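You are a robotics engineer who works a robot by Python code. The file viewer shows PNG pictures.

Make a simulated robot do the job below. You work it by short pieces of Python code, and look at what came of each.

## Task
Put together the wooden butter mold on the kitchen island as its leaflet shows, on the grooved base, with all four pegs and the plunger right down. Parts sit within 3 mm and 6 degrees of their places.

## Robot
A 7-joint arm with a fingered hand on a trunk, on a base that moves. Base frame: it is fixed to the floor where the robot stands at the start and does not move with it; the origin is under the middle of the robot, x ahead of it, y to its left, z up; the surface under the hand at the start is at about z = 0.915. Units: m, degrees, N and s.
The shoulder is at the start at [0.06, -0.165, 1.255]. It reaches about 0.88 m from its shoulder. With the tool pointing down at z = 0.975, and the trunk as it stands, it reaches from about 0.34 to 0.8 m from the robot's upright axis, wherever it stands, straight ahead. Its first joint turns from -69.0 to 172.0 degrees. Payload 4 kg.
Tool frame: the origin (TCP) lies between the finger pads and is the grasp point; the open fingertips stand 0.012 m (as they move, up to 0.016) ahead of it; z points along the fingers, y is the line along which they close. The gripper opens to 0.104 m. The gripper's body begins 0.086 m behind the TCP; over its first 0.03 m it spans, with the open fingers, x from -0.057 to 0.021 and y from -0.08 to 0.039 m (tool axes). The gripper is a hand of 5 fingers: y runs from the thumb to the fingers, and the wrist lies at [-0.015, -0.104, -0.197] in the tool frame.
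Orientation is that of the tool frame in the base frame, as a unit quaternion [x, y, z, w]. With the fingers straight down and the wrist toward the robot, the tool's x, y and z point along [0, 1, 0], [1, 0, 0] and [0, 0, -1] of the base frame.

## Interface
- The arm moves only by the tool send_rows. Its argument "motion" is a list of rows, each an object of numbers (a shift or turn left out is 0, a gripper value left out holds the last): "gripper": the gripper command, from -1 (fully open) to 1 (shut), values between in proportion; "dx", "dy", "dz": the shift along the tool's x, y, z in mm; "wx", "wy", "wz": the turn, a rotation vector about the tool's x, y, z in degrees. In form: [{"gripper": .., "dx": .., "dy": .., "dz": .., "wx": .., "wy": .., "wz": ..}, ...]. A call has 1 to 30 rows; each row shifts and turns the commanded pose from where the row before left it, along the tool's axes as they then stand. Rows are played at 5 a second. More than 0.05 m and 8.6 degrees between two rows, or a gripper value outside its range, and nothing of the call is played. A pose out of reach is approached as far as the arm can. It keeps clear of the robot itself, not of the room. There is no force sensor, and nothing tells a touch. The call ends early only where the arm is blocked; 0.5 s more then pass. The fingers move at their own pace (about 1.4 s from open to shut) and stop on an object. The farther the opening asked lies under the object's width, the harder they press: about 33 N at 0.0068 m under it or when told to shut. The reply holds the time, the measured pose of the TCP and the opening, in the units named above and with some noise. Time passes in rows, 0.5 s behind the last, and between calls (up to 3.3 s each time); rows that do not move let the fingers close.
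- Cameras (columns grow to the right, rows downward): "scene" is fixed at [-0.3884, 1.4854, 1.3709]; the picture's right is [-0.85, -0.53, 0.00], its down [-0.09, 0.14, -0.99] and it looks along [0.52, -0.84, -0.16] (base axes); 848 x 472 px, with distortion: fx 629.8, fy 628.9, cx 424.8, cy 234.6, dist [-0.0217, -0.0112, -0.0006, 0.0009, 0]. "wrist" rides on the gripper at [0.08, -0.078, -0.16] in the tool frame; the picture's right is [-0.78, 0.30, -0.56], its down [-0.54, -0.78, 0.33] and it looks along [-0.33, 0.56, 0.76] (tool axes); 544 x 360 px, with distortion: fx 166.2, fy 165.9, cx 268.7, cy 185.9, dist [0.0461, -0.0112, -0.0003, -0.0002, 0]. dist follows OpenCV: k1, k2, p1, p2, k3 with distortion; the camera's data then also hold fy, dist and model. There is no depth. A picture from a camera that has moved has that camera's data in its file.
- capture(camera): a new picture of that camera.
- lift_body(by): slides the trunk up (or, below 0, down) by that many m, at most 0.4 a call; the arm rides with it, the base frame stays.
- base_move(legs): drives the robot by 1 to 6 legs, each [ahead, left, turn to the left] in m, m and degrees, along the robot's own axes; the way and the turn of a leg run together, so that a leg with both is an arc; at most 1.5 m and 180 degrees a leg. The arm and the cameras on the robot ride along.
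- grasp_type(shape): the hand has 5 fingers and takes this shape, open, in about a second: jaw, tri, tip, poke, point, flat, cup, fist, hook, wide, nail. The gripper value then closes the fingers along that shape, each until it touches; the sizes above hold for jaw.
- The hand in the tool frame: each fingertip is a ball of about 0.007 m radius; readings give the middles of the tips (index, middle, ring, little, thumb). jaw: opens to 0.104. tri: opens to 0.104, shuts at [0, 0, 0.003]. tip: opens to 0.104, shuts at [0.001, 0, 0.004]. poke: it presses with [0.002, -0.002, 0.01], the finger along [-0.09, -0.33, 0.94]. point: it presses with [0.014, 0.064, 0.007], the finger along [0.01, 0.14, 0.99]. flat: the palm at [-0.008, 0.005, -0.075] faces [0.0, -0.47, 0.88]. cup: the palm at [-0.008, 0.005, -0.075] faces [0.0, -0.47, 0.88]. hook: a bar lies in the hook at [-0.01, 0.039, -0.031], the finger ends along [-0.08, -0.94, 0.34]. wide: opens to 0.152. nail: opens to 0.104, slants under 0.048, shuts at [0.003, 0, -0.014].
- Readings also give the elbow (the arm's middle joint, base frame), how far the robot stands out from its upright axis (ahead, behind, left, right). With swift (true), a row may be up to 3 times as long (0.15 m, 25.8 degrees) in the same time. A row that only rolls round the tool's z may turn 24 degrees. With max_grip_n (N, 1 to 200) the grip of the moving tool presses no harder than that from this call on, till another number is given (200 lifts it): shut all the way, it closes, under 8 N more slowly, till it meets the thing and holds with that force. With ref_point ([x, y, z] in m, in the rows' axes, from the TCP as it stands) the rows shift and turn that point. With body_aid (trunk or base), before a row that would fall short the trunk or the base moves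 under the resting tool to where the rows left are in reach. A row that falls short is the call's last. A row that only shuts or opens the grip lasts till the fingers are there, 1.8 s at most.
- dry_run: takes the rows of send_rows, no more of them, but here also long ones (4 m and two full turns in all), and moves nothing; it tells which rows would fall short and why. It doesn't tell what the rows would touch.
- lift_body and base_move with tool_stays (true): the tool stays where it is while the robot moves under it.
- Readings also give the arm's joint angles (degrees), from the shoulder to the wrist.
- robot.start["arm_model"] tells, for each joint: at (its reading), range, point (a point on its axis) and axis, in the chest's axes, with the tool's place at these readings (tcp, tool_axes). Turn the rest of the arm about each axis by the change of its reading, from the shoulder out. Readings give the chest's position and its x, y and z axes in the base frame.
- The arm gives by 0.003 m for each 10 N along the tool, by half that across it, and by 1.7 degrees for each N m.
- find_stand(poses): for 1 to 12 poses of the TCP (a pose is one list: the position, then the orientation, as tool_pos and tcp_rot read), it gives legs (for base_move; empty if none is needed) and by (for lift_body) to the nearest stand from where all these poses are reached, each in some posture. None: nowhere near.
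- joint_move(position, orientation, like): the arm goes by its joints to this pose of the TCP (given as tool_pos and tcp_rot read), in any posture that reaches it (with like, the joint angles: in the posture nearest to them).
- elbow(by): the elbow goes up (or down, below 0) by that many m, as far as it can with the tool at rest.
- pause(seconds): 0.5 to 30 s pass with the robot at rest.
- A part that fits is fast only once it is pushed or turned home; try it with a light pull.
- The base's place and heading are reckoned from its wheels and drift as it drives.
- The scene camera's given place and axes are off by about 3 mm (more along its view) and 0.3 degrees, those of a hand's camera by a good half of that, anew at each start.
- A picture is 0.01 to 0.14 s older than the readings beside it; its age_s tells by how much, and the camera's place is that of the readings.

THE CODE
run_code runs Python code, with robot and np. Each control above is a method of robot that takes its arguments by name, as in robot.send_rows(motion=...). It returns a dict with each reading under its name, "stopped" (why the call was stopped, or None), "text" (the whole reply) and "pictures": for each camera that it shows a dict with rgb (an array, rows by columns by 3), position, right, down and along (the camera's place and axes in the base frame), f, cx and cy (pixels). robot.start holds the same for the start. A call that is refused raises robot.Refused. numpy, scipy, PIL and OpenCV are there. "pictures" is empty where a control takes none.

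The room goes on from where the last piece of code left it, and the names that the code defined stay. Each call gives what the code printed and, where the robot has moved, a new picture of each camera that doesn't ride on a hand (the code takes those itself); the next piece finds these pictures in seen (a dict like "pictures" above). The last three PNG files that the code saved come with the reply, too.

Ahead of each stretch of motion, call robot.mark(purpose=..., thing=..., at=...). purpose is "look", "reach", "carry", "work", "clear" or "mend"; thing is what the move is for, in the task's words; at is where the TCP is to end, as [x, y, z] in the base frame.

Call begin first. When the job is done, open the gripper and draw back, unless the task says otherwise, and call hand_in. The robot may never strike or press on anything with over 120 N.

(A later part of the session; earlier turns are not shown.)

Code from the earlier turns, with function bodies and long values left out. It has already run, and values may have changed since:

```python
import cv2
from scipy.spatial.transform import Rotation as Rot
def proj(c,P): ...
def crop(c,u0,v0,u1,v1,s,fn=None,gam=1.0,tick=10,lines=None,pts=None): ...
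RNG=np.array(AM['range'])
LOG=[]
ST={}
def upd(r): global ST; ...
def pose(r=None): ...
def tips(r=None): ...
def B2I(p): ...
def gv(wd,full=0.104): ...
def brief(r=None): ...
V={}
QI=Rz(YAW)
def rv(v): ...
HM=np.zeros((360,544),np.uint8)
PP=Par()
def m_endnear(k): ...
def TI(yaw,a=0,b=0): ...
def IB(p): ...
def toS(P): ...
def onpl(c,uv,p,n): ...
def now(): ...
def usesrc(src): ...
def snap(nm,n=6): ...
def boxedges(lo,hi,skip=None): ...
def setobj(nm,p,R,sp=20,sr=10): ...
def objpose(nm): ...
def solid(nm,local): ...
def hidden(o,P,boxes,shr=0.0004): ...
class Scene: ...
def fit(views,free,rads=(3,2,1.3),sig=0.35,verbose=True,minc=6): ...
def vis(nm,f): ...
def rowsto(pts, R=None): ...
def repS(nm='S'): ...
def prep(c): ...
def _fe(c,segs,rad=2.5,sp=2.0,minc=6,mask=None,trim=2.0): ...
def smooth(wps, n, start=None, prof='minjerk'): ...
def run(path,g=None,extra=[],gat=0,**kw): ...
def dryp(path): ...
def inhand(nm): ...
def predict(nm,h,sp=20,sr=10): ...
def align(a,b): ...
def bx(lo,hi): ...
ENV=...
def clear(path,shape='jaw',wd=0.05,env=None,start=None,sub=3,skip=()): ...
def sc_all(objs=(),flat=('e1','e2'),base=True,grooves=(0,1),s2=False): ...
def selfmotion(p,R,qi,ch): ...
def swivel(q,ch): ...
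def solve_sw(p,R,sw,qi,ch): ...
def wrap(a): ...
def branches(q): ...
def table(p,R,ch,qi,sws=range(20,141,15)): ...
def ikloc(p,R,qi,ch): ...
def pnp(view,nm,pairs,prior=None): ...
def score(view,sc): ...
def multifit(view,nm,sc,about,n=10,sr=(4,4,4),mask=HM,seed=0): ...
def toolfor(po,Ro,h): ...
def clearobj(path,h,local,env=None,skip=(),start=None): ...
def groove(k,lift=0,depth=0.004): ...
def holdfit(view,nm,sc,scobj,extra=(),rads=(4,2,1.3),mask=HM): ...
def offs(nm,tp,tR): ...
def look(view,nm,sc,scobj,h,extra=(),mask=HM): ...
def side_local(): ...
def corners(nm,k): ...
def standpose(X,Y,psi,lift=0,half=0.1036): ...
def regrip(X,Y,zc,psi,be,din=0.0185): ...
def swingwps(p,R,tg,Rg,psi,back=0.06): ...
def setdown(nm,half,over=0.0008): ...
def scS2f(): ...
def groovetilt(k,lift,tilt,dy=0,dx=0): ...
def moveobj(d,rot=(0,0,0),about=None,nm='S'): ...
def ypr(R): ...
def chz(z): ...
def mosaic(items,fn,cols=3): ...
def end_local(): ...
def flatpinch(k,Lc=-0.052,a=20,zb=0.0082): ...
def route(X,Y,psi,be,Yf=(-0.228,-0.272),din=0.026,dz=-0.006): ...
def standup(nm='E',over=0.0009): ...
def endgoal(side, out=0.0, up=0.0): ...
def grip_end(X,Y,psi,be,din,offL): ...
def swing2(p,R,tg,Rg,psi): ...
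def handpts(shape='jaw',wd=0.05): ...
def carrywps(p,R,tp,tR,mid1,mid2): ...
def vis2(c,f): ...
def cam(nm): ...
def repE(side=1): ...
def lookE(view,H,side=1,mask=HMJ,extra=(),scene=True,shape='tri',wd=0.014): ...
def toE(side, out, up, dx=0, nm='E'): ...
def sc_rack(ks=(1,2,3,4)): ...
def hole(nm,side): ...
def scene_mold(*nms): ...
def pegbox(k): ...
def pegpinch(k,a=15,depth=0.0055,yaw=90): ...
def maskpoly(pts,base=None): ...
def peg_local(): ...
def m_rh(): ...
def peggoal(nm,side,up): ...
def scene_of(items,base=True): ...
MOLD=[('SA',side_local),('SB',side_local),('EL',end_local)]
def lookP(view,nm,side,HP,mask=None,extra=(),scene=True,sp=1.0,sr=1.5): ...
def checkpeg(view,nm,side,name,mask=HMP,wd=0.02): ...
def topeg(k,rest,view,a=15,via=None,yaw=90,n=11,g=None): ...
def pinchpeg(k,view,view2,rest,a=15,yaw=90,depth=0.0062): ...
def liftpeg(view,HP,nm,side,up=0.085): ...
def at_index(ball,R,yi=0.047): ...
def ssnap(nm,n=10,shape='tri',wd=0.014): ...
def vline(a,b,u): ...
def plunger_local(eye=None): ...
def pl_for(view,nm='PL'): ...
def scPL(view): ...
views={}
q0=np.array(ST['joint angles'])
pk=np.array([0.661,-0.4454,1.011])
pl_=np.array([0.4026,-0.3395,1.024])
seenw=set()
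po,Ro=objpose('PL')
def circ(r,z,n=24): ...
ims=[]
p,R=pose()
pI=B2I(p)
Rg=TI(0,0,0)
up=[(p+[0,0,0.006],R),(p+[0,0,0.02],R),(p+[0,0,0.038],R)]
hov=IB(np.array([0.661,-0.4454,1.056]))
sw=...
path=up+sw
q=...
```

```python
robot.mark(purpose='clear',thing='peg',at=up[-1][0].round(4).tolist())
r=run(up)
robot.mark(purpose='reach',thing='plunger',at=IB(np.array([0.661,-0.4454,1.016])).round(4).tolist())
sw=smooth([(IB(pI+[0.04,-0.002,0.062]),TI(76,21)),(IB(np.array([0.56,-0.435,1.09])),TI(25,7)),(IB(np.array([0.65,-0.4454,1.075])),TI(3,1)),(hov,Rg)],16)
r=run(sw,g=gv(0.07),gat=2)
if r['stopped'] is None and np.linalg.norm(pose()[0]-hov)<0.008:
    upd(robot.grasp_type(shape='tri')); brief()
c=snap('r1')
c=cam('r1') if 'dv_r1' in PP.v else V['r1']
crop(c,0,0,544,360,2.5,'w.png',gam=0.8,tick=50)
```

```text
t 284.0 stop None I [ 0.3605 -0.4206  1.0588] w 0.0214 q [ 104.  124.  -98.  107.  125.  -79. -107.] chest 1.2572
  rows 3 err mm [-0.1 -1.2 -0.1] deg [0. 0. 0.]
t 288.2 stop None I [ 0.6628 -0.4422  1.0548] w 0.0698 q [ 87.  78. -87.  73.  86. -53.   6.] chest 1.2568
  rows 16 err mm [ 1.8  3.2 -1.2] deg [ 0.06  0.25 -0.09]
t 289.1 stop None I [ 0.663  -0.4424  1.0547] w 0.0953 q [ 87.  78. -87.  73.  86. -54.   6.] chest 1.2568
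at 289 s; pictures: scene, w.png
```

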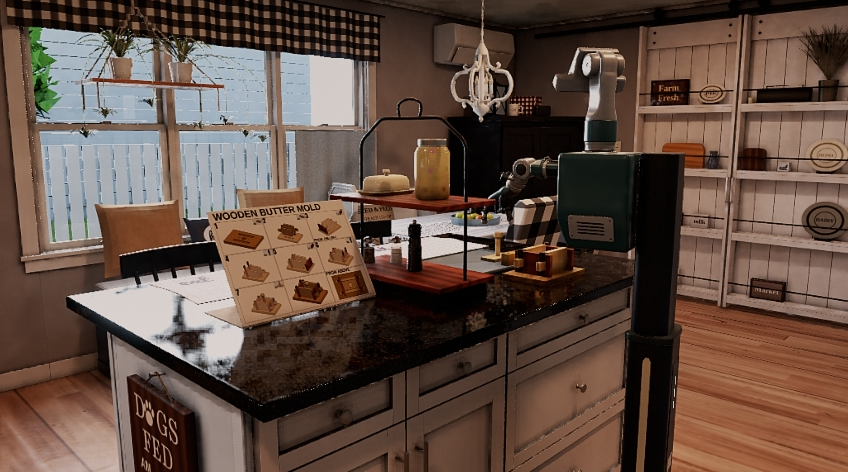

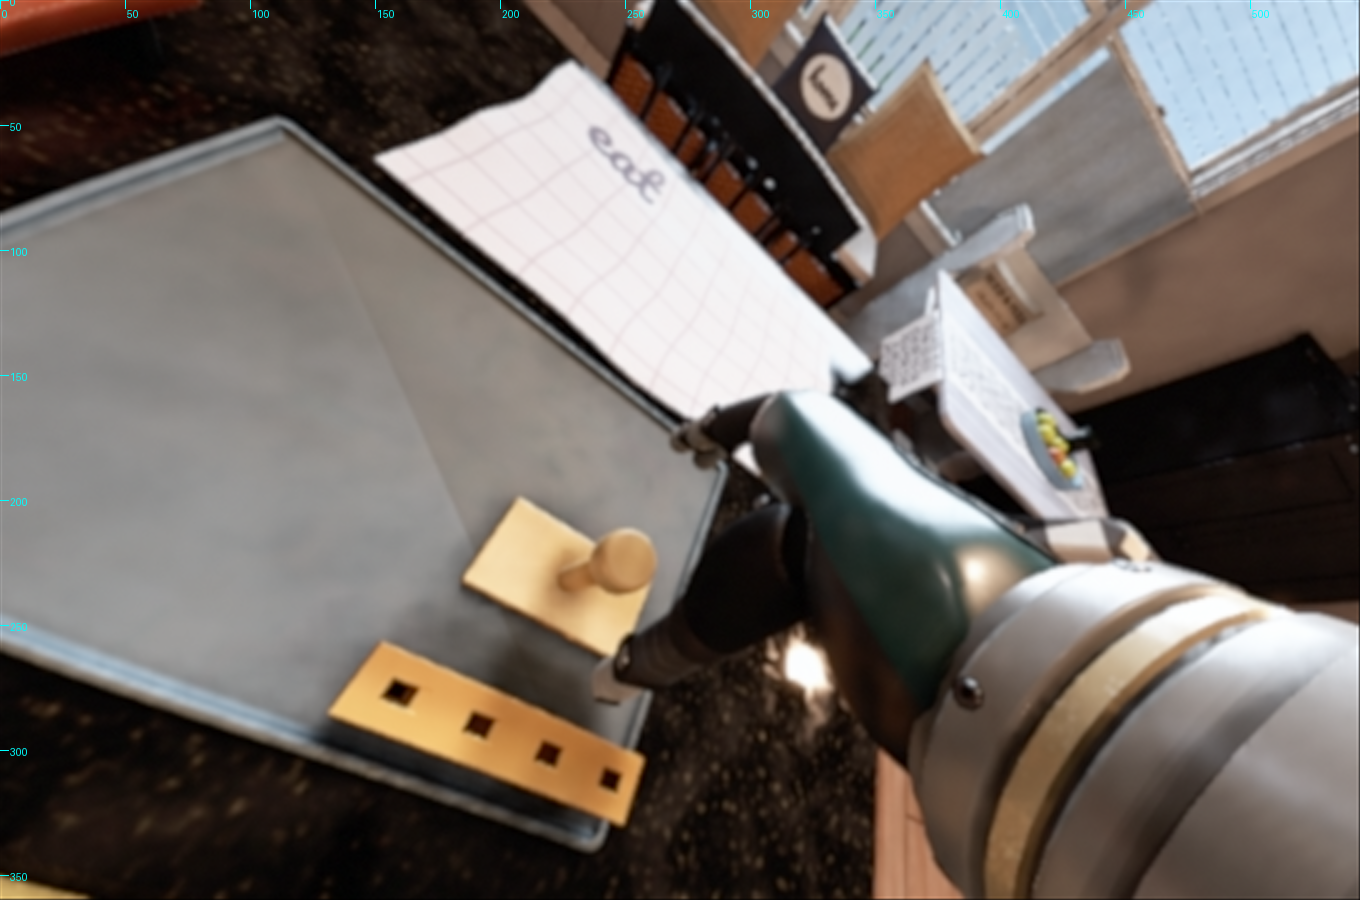

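```python
PP.add('dv_r1',[0]*6,[.4,.4,.4,.06,.06,.06])
views['r1']=(scPL('r1'),HM)
Es=fit(views,['PL','plD','knob']+['dv_'+v for v in views],verbose=2)
pl0={k:PP[k].copy() for k in ['PL','plD','knob']}
c=cam('r1'); crop(c,175,185,275,275,10,'c.png',lines=vis('r1',views['r1'][0]),pts=B2I(tips()[[0,1,4]]))
print(B2I(tips()).round(4), objpose('PL'))
```

```text
g8 74 med|e| 0.09
m7 87 med|e| 0.1
b2 76 med|e| 0.11
d2 78 med|e| 0.09
j1 70 med|e| 0.1
k1 22 med|e| 0.1
r1 44 med|e| 0.16
PL [661.96, -445.71, 921.78, 0.0, -0.0, -0.09] +- [0.46, 0.33, 0.68, 0.02, 0.02, 0.2]
plD [61.28, 116.33, 10.38] +- [0.27, 0.44, 0.47]
knob [8.46, 16.55, 94.01, 83.99, 97.17] +- [0.08, 0.15, 6.0, 6.0, 0.51]
dv_g8 [-0.55, 0.03, 0.45, -0.12, 0.03, -0.06] +- [0.69, 0.76, 0.75, 0.15, 0.17, 0.17]
dv_m7 [0.3, 0.2, 0.75, -0.08, 0.04, 0.0] +- [0.53, 0.65, 0.62, 0.12, 0.13, 0.13]
dv_b2 [0.1, -0.48, 0.03, -0.04, -0.06, 0.02] +- [0.83, 0.72, 0.84, 0.15, 0.18, 0.17]
dv_d2 [0.38, 0.47, 0.34, -0.09, 0.05, 0.05] +- [0.76, 0.79, 0.81, 0.15, 0.17, 0.16]
dv_j1 [-0.21, -0.01, -0.41, 0.08, 0.04, -0.03] +- [0.36, 0.32, 0.35, 0.09, 0.09, 0.09]
dv_k1 [0.96, -0.93, 0.37, -0.02, -0.01, 0.0] +- [0.89, 0.5, 0.88, 0.1, 0.1, 0.1]
dv_r1 [0.09, 0.05, 0.01, 0.01, 0.0, 0.0] +- [0.34, 0.33, 0.38, 0.06, 0.06, 0.06]
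[[ 0.7213 -0.4336  1.051 ]
 [ 0.7166 -0.451   1.0495]
 [ 0.6554 -0.4672  1.1107]
 [ 0.655  -0.4796  1.1178]
 [ 0.6036 -0.4418  1.0528]] (array([ 0.66195883, -0.445713  ,  0.92178117]), array([[ 0.99898066,  0.04514016, -0.0000173 ],
       [-0.04514016,  0.99898066, -0.00000715],
       [ 0.00001696,  0.00000793,  1.        ]]))
at 289 s; pictures: c.png
```

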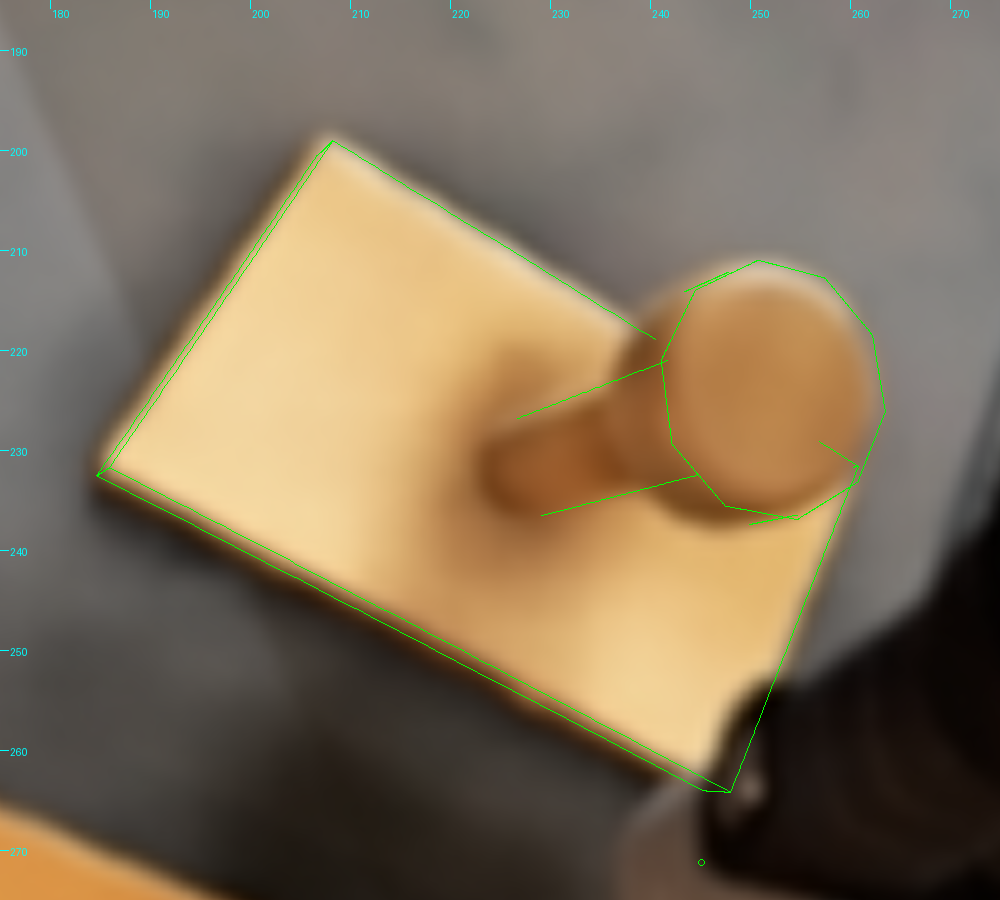

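```python
tg=IB(np.array([0.6617,-0.4452,1.0155]))
path=smooth([(tg,Rg)],6)
r=run(path,g=gv(0.05),max_grip_n=16)
print(B2I(tips()).round(4))
snap('r2'); PP.add('dv_r2',[0]*6,[.4,.4,.4,.06,.06,.06])
c=cam('r2'); crop(c,170,170,300,290,8,'c.png',lines=vis('r2',scPL('r2')),pts=B2I(tips()[[0,1,4]]),gam=0.8)
```

```text
t 291.0 stop None I [ 0.6599 -0.4468  1.018 ] w 0.0492 q [ 83.  79. -88.  73.  86. -48.   6.] chest 1.2568
  rows 6 err mm [-1.8 -1.6  2.5] deg [-0.32 -0.03 -0.09]
[[ 0.6919 -0.4399  1.014 ]
 [ 0.6919 -0.4561  1.0139]
 [ 0.6533 -0.4718  1.0733]
 [ 0.6526 -0.4824  1.0802]
 [ 0.627  -0.447   1.015 ]]
at 291 s; pictures: scene, c.png
```

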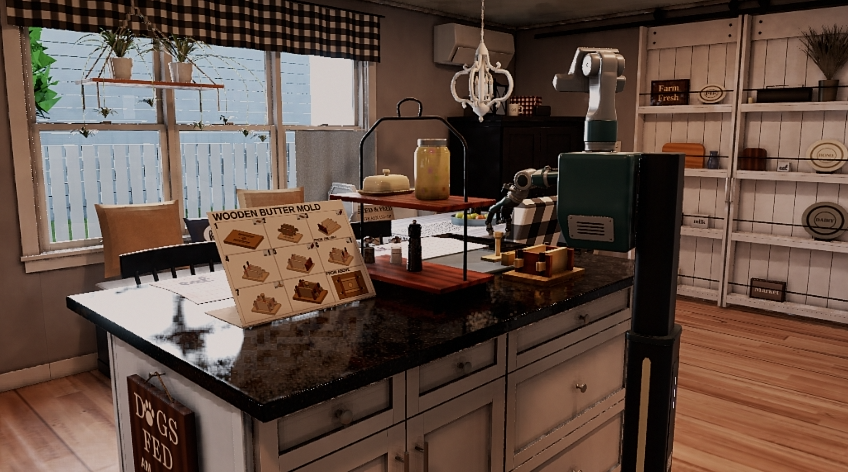

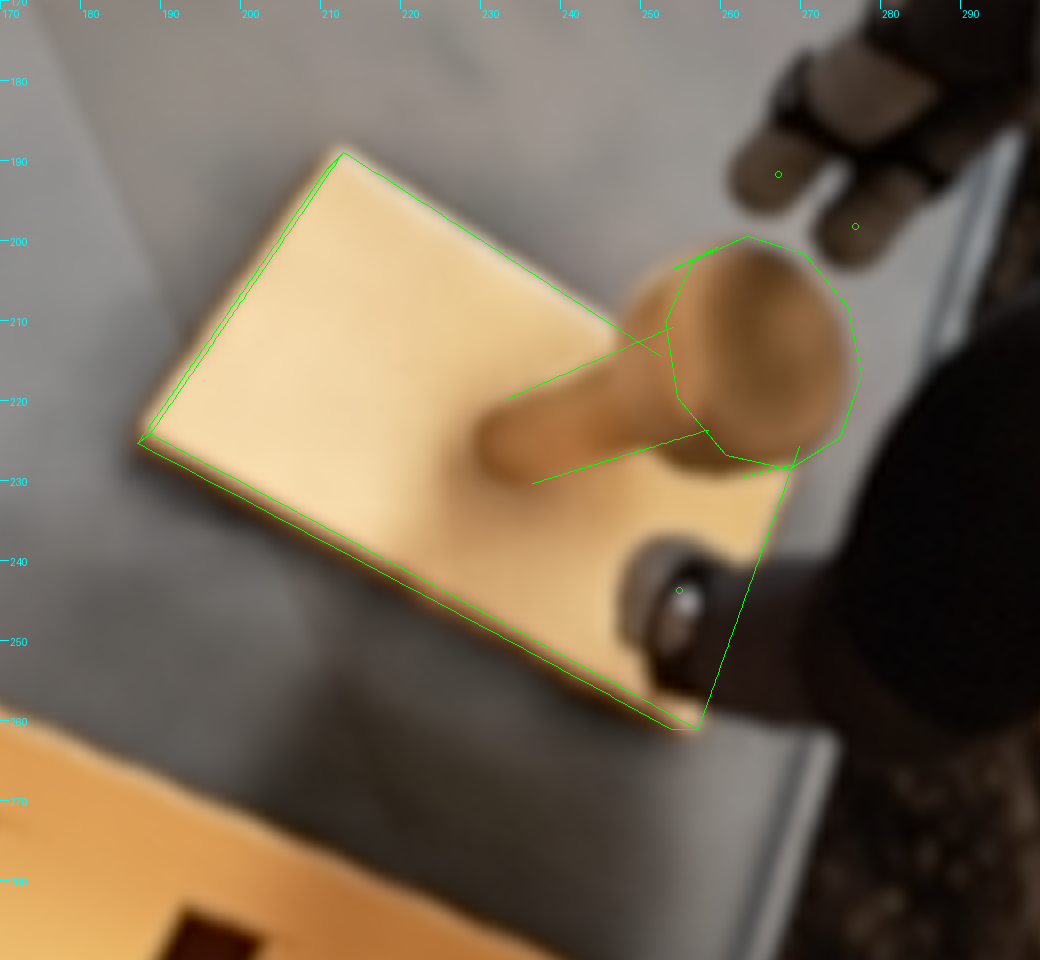

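```python
p,R=pose()
path=[(p+IB(np.array([0.0013,0.0014,-0.0022])),Rg)]
r=run(path,extra=[{},{'gripper':1.0},{},{}],max_grip_n=16)
print(B2I(tips()).round(4))
snap('r3'); PP.add('dv_r3',[0]*6,[.4,.4,.4,.06,.06,.06])
c=cam('r3'); crop(c,170,170,300,290,8,'c.png',lines=vis('r3',scPL('r3')),pts=B2I(tips()[[0,1,4]]),gam=0.8)
```

```text
t 293.7 stop None I [ 0.6603 -0.4452  1.0143] w 0.0244 q [ 82.  78. -88.  72.  87. -47.   5.] chest 1.2568
  rows 1 err mm [-0.9  0.2 -1.5] deg [ 0.03 -0.32  0.32]
[[ 0.6778 -0.4362  1.0107]
 [ 0.6787 -0.4542  1.0118]
 [ 0.6529 -0.47    1.0773]
 [ 0.6529 -0.4819  1.0835]
 [ 0.6379 -0.4453  1.011 ]]
at 294 s; pictures: scene, c.png
```

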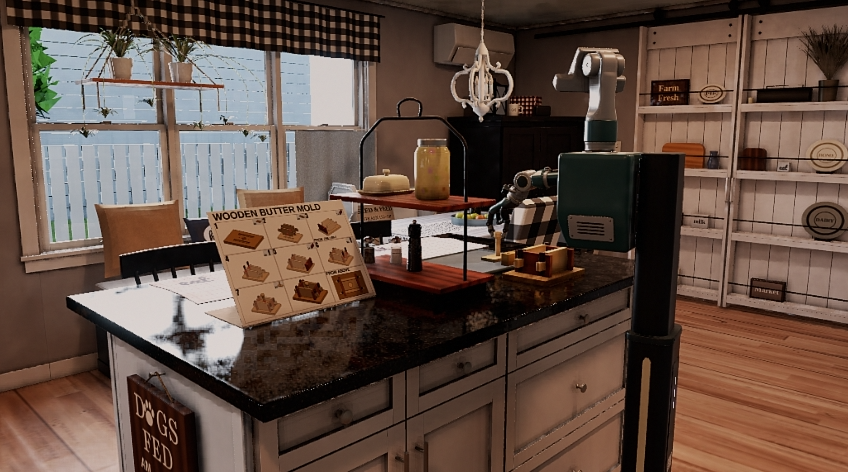

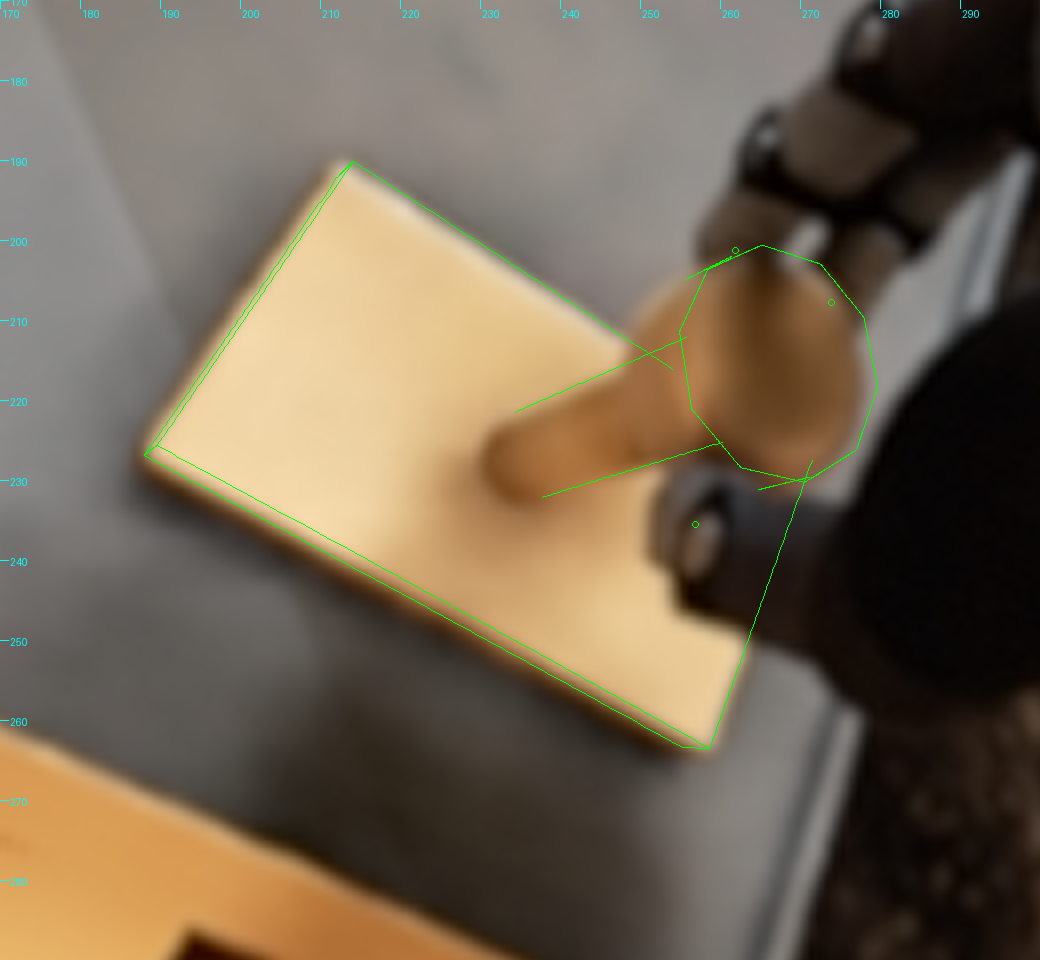

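```python
HMK=HM.copy()
def polymask(pts):
    m=np.zeros((360,544),np.uint8); cv2.fillPoly(m,[np.array(pts,np.int32)],1); return m>0
HMK=HM|polymask([(248,228),(262,226),(280,230),(300,200),(300,275),(266,253),(252,248),(248,240)])|polymask([(255,205),(256,192),(275,168),(300,165),(295,195),(280,212),(272,202),(262,201)])
# was the near edge of the plate hidden by the open-hand mask?
HMK&=~polymask([(235,250),(262,253),(266,256),(262,272),(235,272)])
po,Ro=objpose('PL'); setobj('PL',po,Ro,2,1.5)
Es=fit({'r3':(scPL('r3'),HMK)},['PL'])
HPL=inhand('PL'); print(HPL[0].round(4),np.degrees(Rot.from_matrix(objpose('PL')[1]).as_rotvec()).round(2))
RB=rv(np.array([0,0,-0.2])) ; CB=np.array([0.4026,-0.3395])
ph,Rh=toolfor(np.r_[CB,1.020],RB,HPL); print(B2I(ph),ypr(Rh))
p,R=pose(); pI=B2I(p)
carry=smooth([(p+[0,0,0.03],R),(IB(pI+[-0.012,0.005,0.085]),R),(IB(np.array([0.57,-0.40,1.137])),TI(1.2)),(IB(B2I(ph)+[0.03,-0.006,0.022])  ,Rh),(ph,Rh)],18)
del ENV['plunger']
clear(carry,'tri',0.03); clearobj(carry,HPL,plunger_local)
for P,Rr in carry: print(B2I(P).round(3))
dryp(carry+[(ph-[0,0,0.045],Rh),(ph-[0,0,0.09],Rh)])
```

```text
r3 35 med|e| 0.09
PL [661.51, -445.88, 920.45, -0.54, -0.43, 0.31] +- [0.6, 0.83, 1.42, 0.37, 0.41, 0.48]
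[-0.0007  0.0006  0.0939] [-0.53 -0.44 -2.28]
[ 0.40213924 -0.33972352  1.11386321] [ 2.4 -0.6 -0.1]

obj: counter 10@0; tray 2@0; rack 36@2; SA 12@17; SB 13@17; EL 18@17; P1 20@17; P2 20@17; ER 18@17; P3 20@17; P4 20@17
[ 0.66  -0.445  1.018]
[ 0.66  -0.445  1.031]
[ 0.66  -0.445  1.051]
[ 0.656 -0.443  1.078]
[ 0.649 -0.44   1.099]
[ 0.636 -0.434  1.113]
[ 0.615 -0.423  1.125]
[ 0.591 -0.41   1.134]
[ 0.568 -0.399  1.137]
[ 0.546 -0.389  1.137]
[ 0.523 -0.379  1.137]
[ 0.499 -0.369  1.137]
[ 0.476 -0.36   1.137]
[ 0.453 -0.352  1.136]
[ 0.431 -0.346  1.136]
[ 0.415 -0.342  1.126]
[ 0.405 -0.34   1.117]
[ 0.402 -0.34   1.114]
every row is in reach
at 294 s; pictures: scene
```

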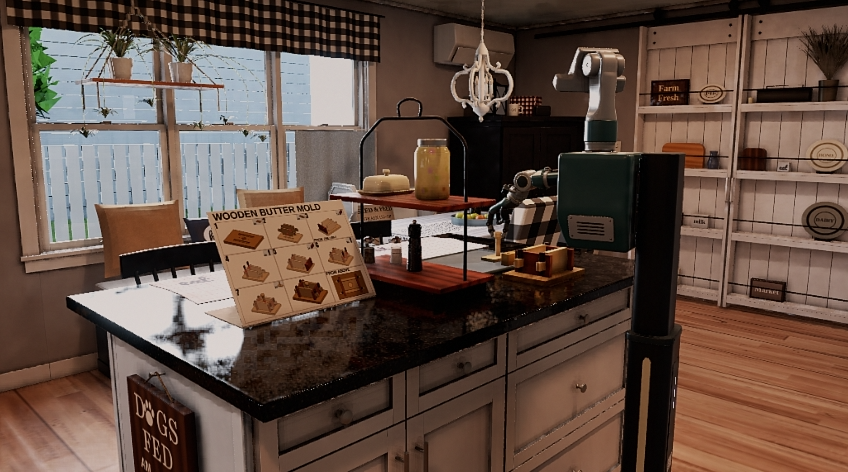

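```python
robot.mark(purpose='carry',thing='plunger',at=(ph-[0,0,0.087]).round(4).tolist())
p,R=pose(); pI=B2I(p)
r=run([(p+[0,0,0.005],R),(p+[0,0,0.016],R),(p+[0,0,0.03],R)])
snap('r4'); predict('PL',HPL,2,2)
Es=fit({'r4':(scPL('r4'),HMK)},['PL'])
H2=inhand('PL'); dang=np.degrees(Rot.from_matrix(H2[1]@HPL[1].T).as_rotvec())
print(H2[0].round(4),dang.round(2))
ok=len(Es['r4'])>20 and np.linalg.norm(H2[0]-HPL[0])<0.006 and np.abs(dang).max()<4 and ST['gripper_width']>0.02
if ok:
    HPL=H2; ph,Rh=toolfor(np.r_[CB,1.020],RB,HPL); print(B2I(ph),ypr(Rh))
    carry=smooth([(IB(pI+[-0.012,0.005,0.085]),R),(IB(np.array([0.57,-0.40,1.137])),TI(1.2)),(IB(B2I(ph)+[0.03,-0.006,0.022]),Rh),(ph,Rh)],16)
    r=run(carry)
    snap('r5'); PP.add('dv_r5',[0]*6,[.4,.4,.4,.06,.06,.06]); predict('PL',HPL,2,2); v='r5'
else: v='r4'
S=scene_of(MOLD+[('PL',pl_for(v))]) if isinstance(MOLD[0],tuple) else None
print(MOLD)
crop(cam(v),110,130,320,330,6,'c.png',gam=0.8)
```

```text
t 294.8 stop None I [ 0.6631 -0.4451  1.0441] w 0.0239 q [ 87.  79. -89.  73.  87. -50.   5.] chest 1.2595
  rows 3 err mm [ 2.7  0.1 -0.2] deg [0. 0. 0.]
r4 34 med|e| 0.14
PL [663.57, -445.71, 948.92, -1.66, -1.68, -0.47] +- [0.65, 0.85, 1.47, 0.44, 0.74, 0.54]
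[-0.0006 -0.      0.0952] [-1.67 -1.68  0.46]
[ 0.40572419 -0.34244317  1.11508675] [ 2.9 -2.3 -1.8]
t 298.9 stop None I [ 0.4049 -0.3411  1.1145] w 0.0231 q [100. 116. -84. 131.  84. -71.  25.] chest 1.2564
  rows 16 err mm [-0.8  1.3 -0.6] deg [ 0.38  0.06 -0.27]
[('SA', <function side_local at 0x7f0c5f97e340>), ('SB', <function side_local at 0x7f0c5f97e340>), ('EL', <function end_local at 0x7f0c5f62f2e0>), ('P1', <function peg_local at 0x7f0c5f96c180>), ('P2', <function peg_local at 0x7f0c5f96c180>), ('ER', <function end_local at 0x7f0c5f62f2e0>), ('P3', <function peg_local at 0x7f0c5f96c180>), ('P4', <function peg_local at 0x7f0c5f96c180>)]
at 299 s; pictures: scene, c.png
```

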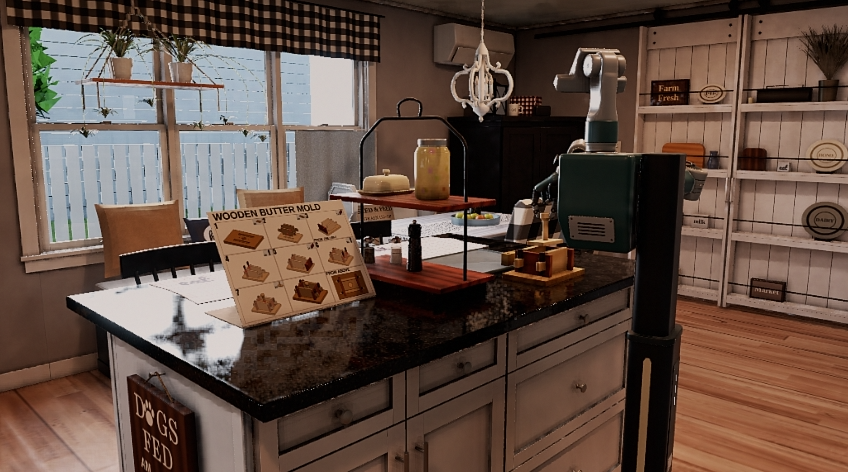

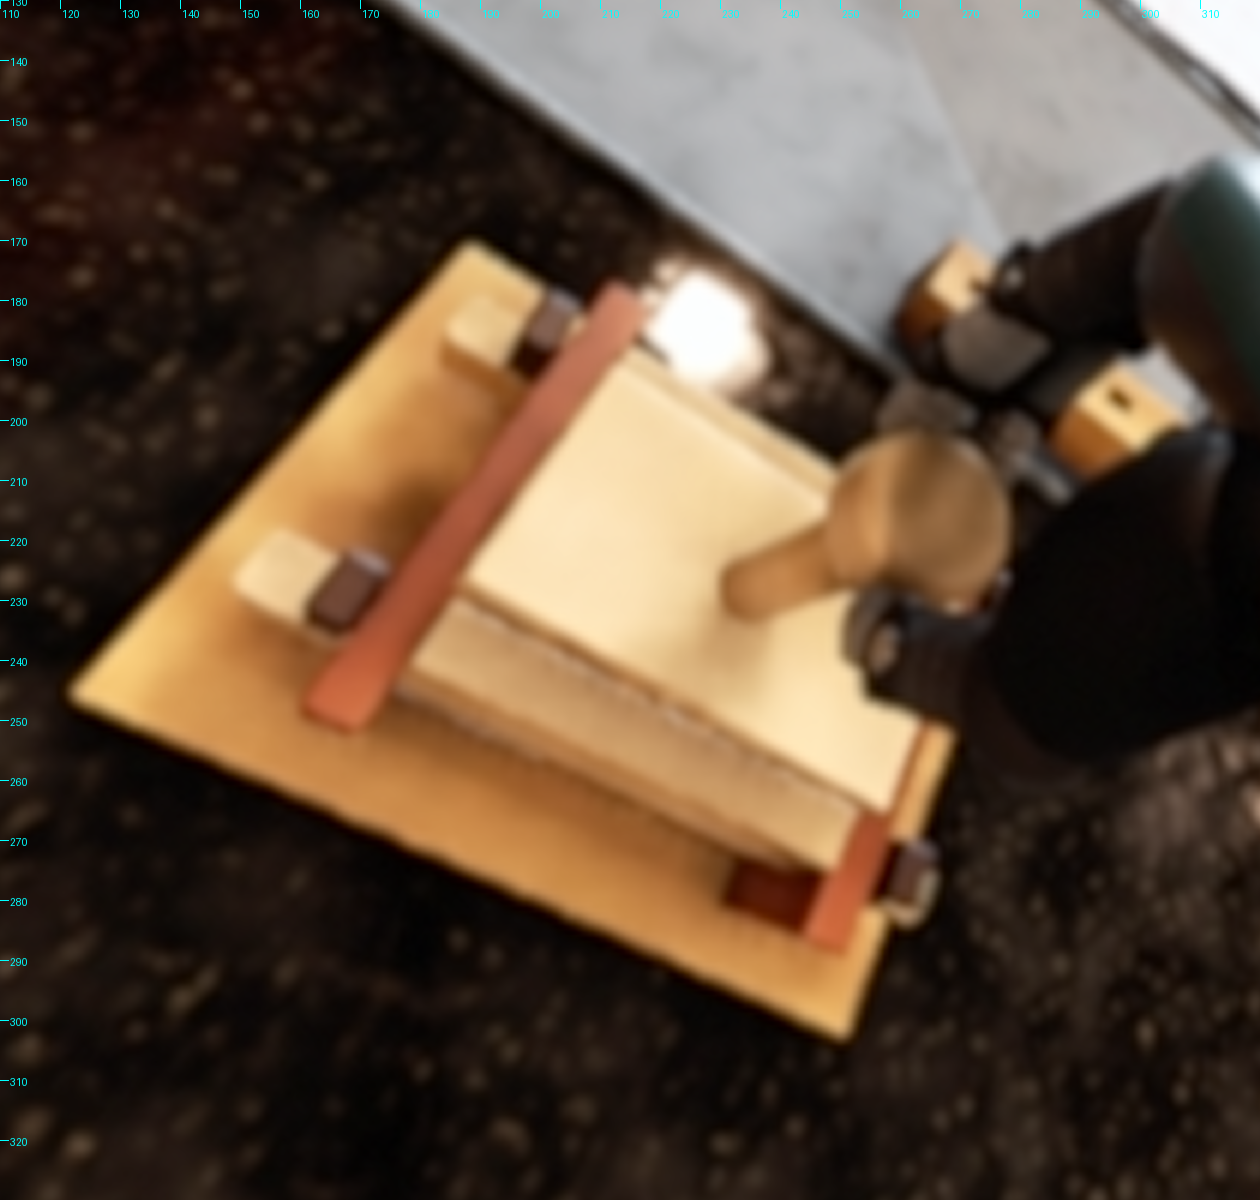

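```python
m5=ssnap('sr5',shape='tri',wd=0.024)
S5=scene_of(MOLD+[('PL',pl_for('r5'))]); Ss5=scene_of(MOLD+[('PL',pl_for('sr5'))])
a=crop(cam('r5'),115,160,285,310,6,gam=1.3,lines=vis('r5',S5))
b=crop(cam('sr5'),495,195,595,290,9,gam=0.7,lines=vis('sr5',Ss5))
b0=crop(cam('sr5'),495,195,595,290,9,gam=0.7)
a.save('c.png'); mosaic([b0,b],'s.png',2)
```

```text
at 299 s; pictures: c.png, s.png
```

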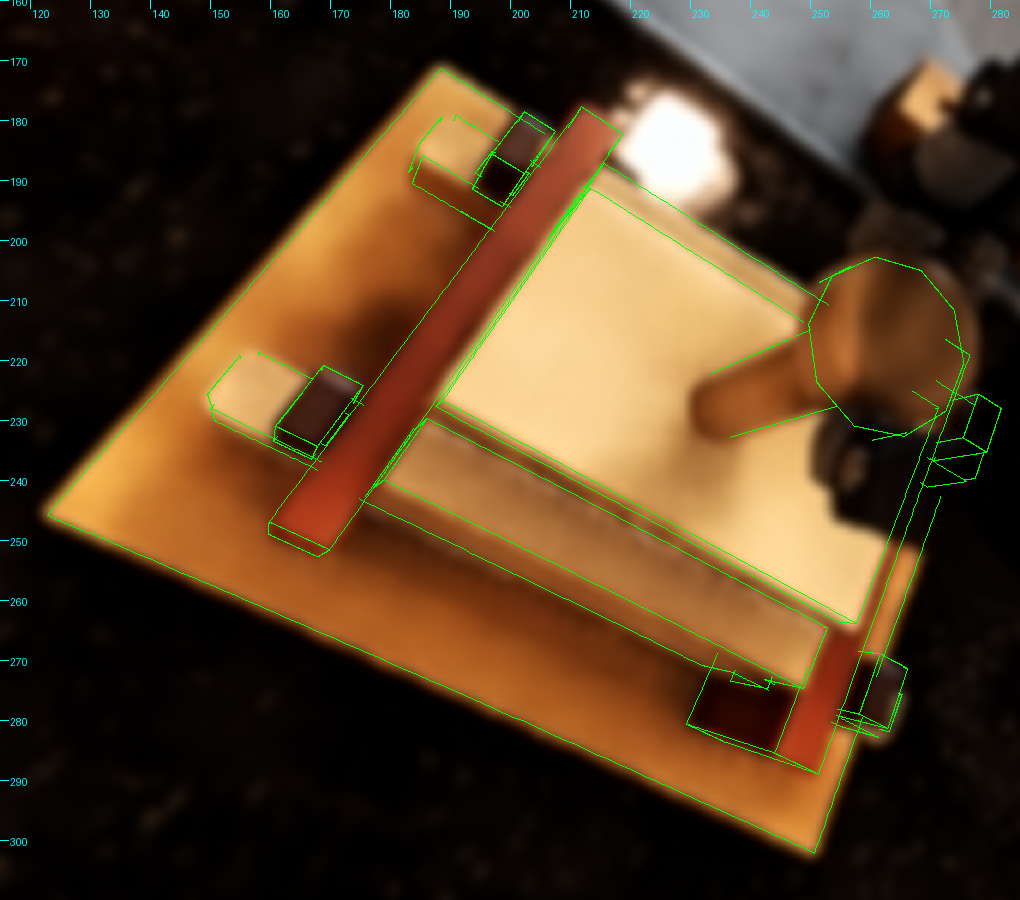

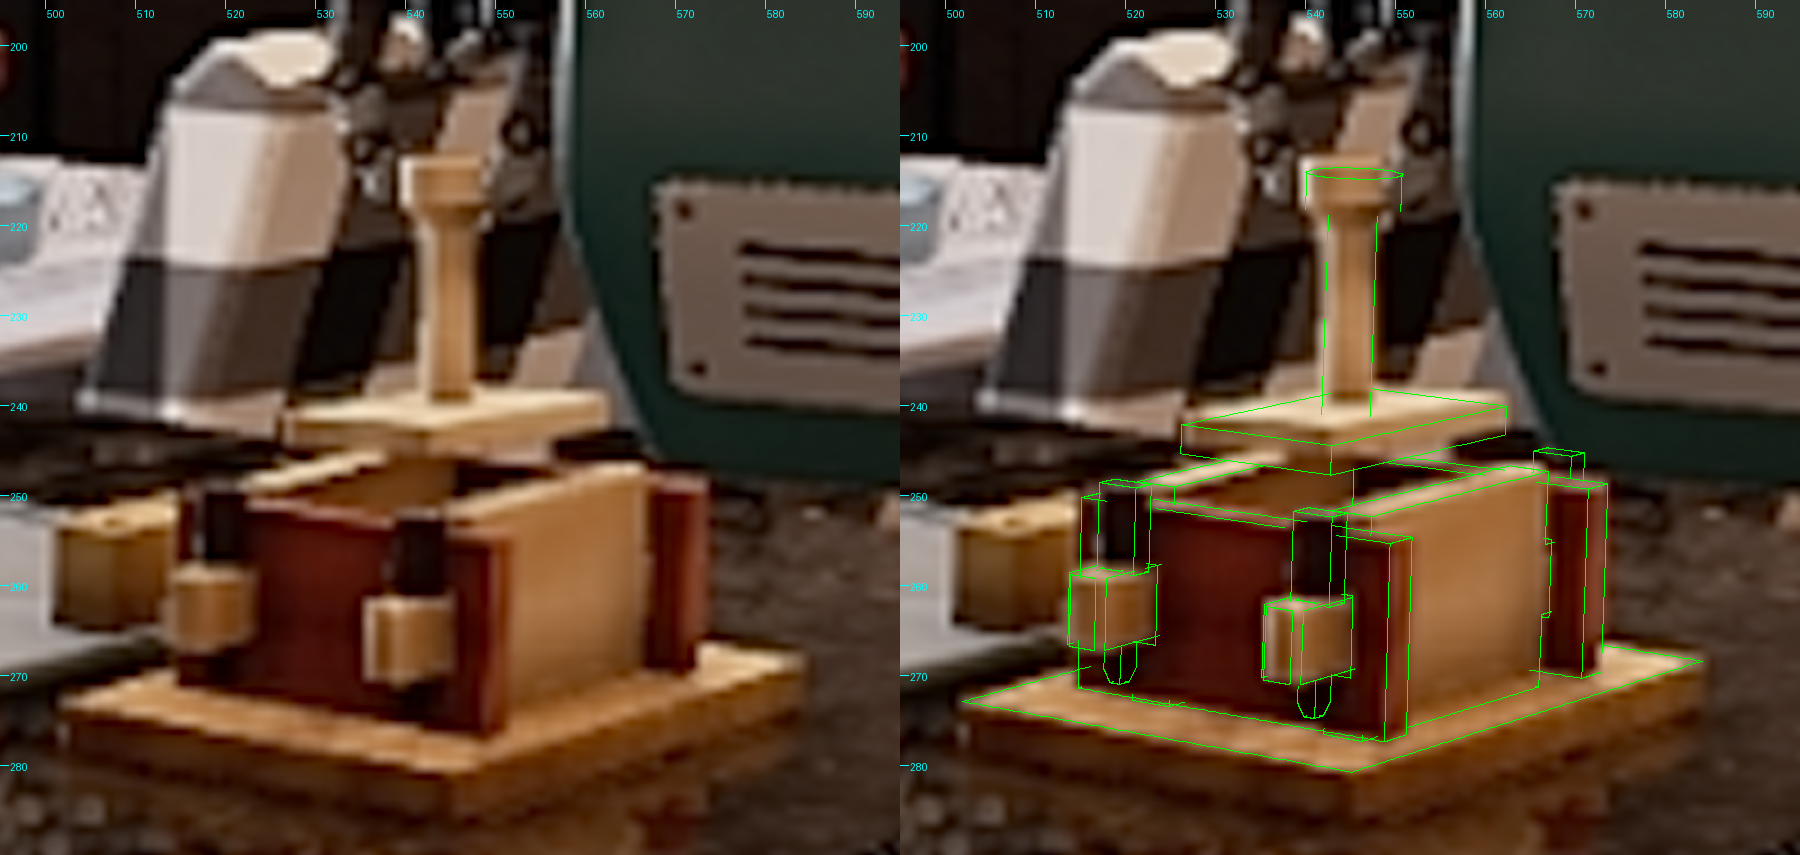

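```python
def plunger_local(eye=None):
    W,L,T=PP['plD']; rs,rk,z0,z1,z2=PP['knob']
    e=boxedges((-W/2,-L/2,0),(W/2,L/2,T))
    b=[(np.array([0,0,T/2]),np.array([W,L,T])/2)]
    for k in range(1):
        b+=[(np.array([0,0,(T+z1)/2]),np.array([rs*0.68,rs*0.68,(z1-T)/2])),(np.array([0,0,(z1+z2)/2]),np.array([rk*0.66,rk*0.66,(z2-z1)/2]))]
    if eye is None: eye=np.array([1000.,0,0])
    d=np.linalg.norm(eye[:2]); a=np.arctan2(eye[1],eye[0]); al=np.arccos(rk/d)
    # silhouette only: far half of the top rim, near half of the lower rim, and the sides
    th=np.linspace(a+al,a+2*np.pi-al,7); k=1/np.cos((th[1]-th[0])/2)**0.67
    P=[np.array([k*rk*np.cos(t),k*rk*np.sin(t),z2]) for t in th]; e+=[(P[i],P[i+1]) for i in range(6)]
    th=np.linspace(a-al,a+al,7); k=1/np.cos((th[1]-th[0])/2)**0.67
    P=[np.array([k*rk*np.cos(t),k*rk*np.sin(t),z1]) for t in th]; e+=[(P[i],P[i+1]) for i in (0,1,4,5)]
    for r,za,zb in ((rs,T+3,z0),(rk,z1,z2)):
        for s in (1,-1):
            t=a+s*np.arccos(r/d); e.append((np.array([r*np.cos(t),r*np.sin(t),za]),np.array([r*np.cos(t),r*np.sin(t),zb])))
    return e,b
heldPL=objpose('PL')
setobj('PL',np.array([0.6617,-0.4456,0.9208]),rv(np.array([0,0,-2.6])),3,3); PP.sig['PL'][:]=[3,3,0.4,.02,.02,3]
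PP.add('knob',[8.4,16.8,62,84,98],[2,3,0.01,4,4]); PP.add('plD',[61.2,116,12],[2,3,1.5])
views={v:(scPL(v),views[v][1]) for v in views}; views['r2']=(scPL('r2'),HMK)
Es=fit(views,['PL','plD','knob']+['dv_'+v for v in views],rads=(2,1.5,1.3))
ims=[]
for v in ['r1','r2','m7','j1']:
    c=cam(v); u=proj(c,np.array([0.6617,-0.4455,0.96]))
    ims.append(crop(c,u[0]-55,u[1]-55,u[0]+55,u[1]+55,6,lines=vis(v,views[v][0]),tick=0))
mosaic(ims,'c.png',2)
```

```text
g8 60 med|e| 0.08
m7 74 med|e| 0.08
b2 62 med|e| 0.09
d2 68 med|e| 0.08
j1 64 med|e| 0.12
k1 21 med|e| 0.11
r1 38 med|e| 0.16
r2 47 med|e| 0.09
PL [662.05, -445.71, 921.04, -0.0, -0.0, -0.09] +- [0.34, 0.3, 0.37, 0.02, 0.02, 0.18]
plD [61.41, 116.16, 10.95] +- [0.22, 0.43, 0.45]
knob [8.42, 16.69, 62.0, 82.44, 97.54] +- [0.1, 0.17, 0.01, 0.61, 0.45]
at 299 s; pictures: c.png
```

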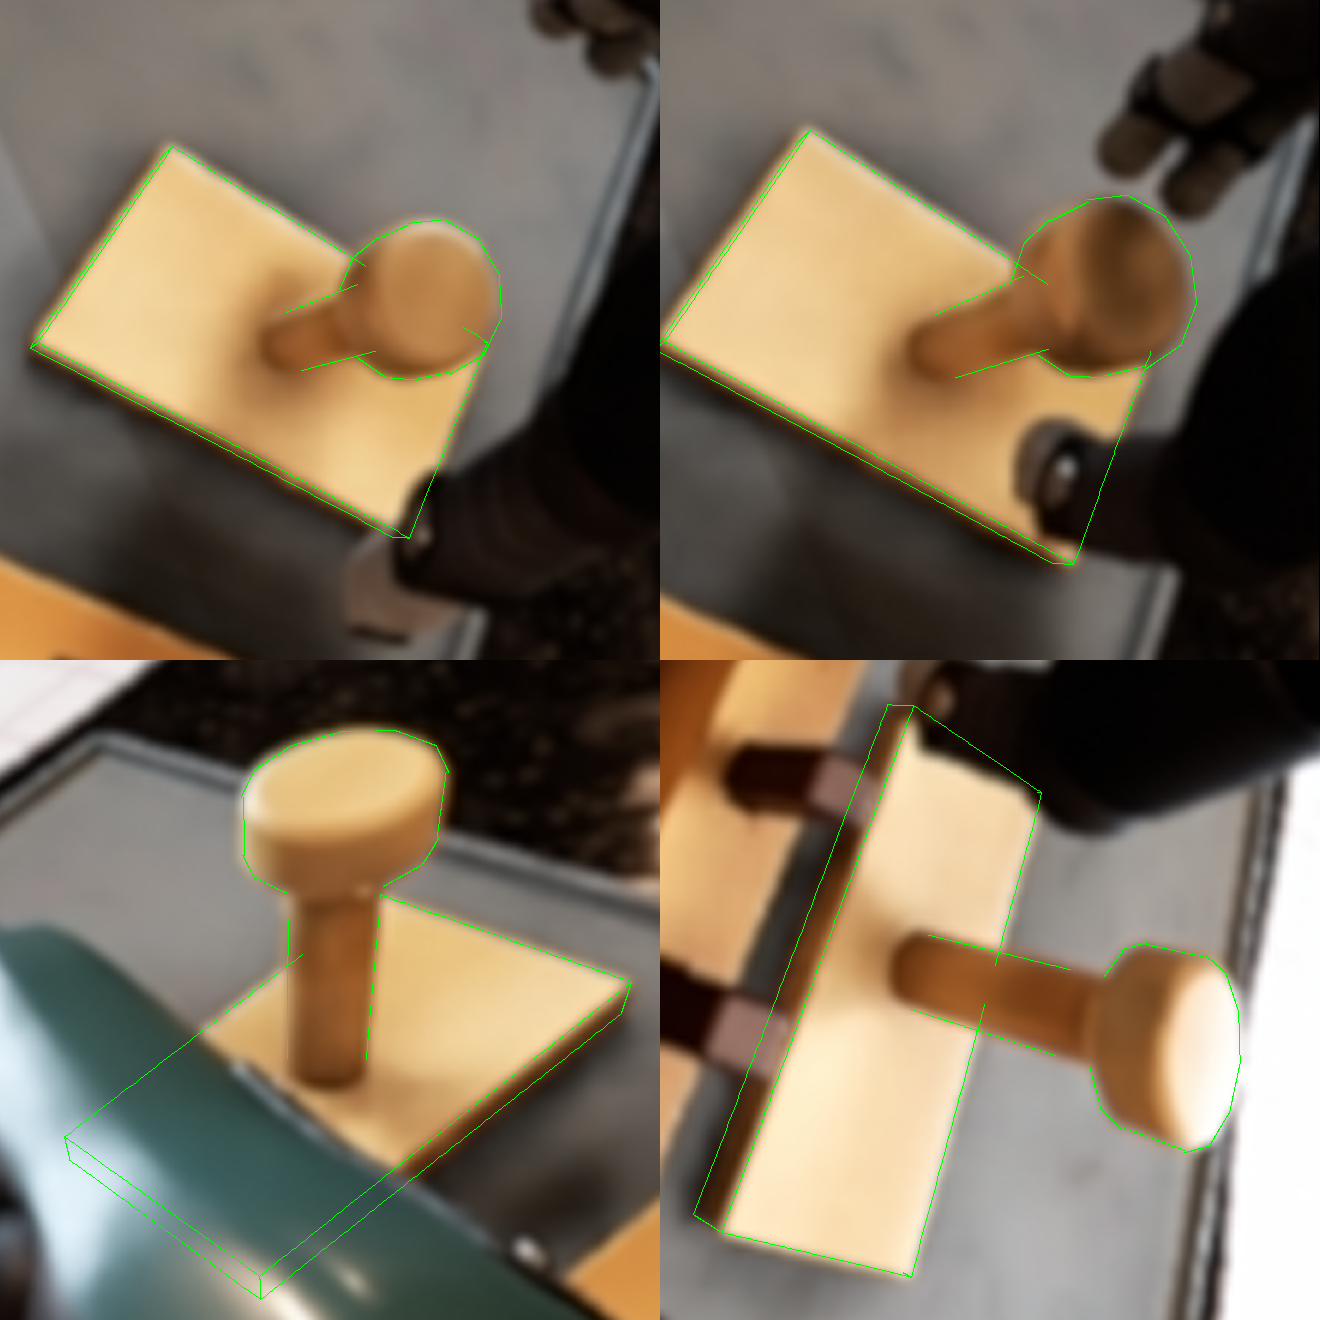

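```python
p3,R3=pose(V['r3']['st'])
setobj('PL',np.array([0.6617,-0.4457,0.9208]),rv(np.array([0,0,-2.6])),2,1.5); PP.sig['PL'][:]=[2,2,0.7,.5,.5,1.5]
HMK=(HM|polymask([(248,228),(262,226),(276,232),(280,226),(300,200),(300,275),(266,253),(252,248),(248,240)]))&~polymask([(235,250),(262,253),(266,256),(262,272),(235,272)])&~polymask([(245,200),(280,200),(280,224),(245,224)])
fit({'r3':(scPL('r3'),HMK)},['PL'],rads=(2,1.3))
po,Ro=objpose('PL'); H3=(R3.T@(IB(po)-p3),R3.T@QI@Ro); print('H3',H3[0].round(4))
for H0 in (H3,H2):
    predict('PL',H0,3,2.5)
    S5=scene_of(MOLD+[('PL',pl_for('r5'))]); Ss5=scene_of(MOLD+[('PL',pl_for('sr5'))])
    if 'dv_sr5' in PP.v: pass
    fit({'r5':(S5,HMK),'sr5':(Ss5,m5)},['PL','dv_r5'],rads=(2.5,1.8,1.3),verbose=2)
    po,Ro=objpose('PL'); print('tilt/yaw',np.degrees(Rot.from_matrix(Ro).as_rotvec()).round(2),'inhand',inhand('PL')[0].round(4))
a=crop(cam('r5'),165,175,285,290,9,gam=1.6,lines=vis('r5',S5))
b=crop(cam('sr5'),510,205,580,260,14,gam=0.7,lines=vis('sr5',Ss5))
mosaic([a,b],'c.png',2)
```

```text
r3 63 med|e| 0.05
PL [661.16, -445.36, 920.61, -0.15, -0.36, 0.7] +- [0.19, 0.37, 0.51, 0.26, 0.27, 0.23]
H3 [-0.0002  0.0003  0.0937]
r5 244 med|e| 0.22
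sr5 149 med|e| 0.13
PL [399.86, -336.32, 1023.12, -0.51, 0.61, -1.36] +- [0.31, 0.41, 0.54, 0.29, 0.29, 0.36]
dv_r5 [0.31, -0.46, -0.07, -0.05, 0.02, -0.01] +- [0.16, 0.2, 0.27, 0.05, 0.05, 0.05]
tilt/yaw [ 1.9   2.45 -1.  ] inhand [ 0.0008 -0.002   0.0916]
r5 244 med|e| 0.22
sr5 150 med|e| 0.13
PL [399.9, -336.39, 1022.99, 1.48, 2.38, -0.54] +- [0.31, 0.41, 0.55, 0.29, 0.29, 0.36]
dv_r5 [0.31, -0.46, -0.1, -0.05, 0.02, -0.01] +- [0.16, 0.2, 0.27, 0.05, 0.05, 0.05]
tilt/yaw [ 1.85  2.44 -1.02] inhand [ 0.0007 -0.0019  0.0917]
at 299 s; pictures: none, as the robot has not moved
```

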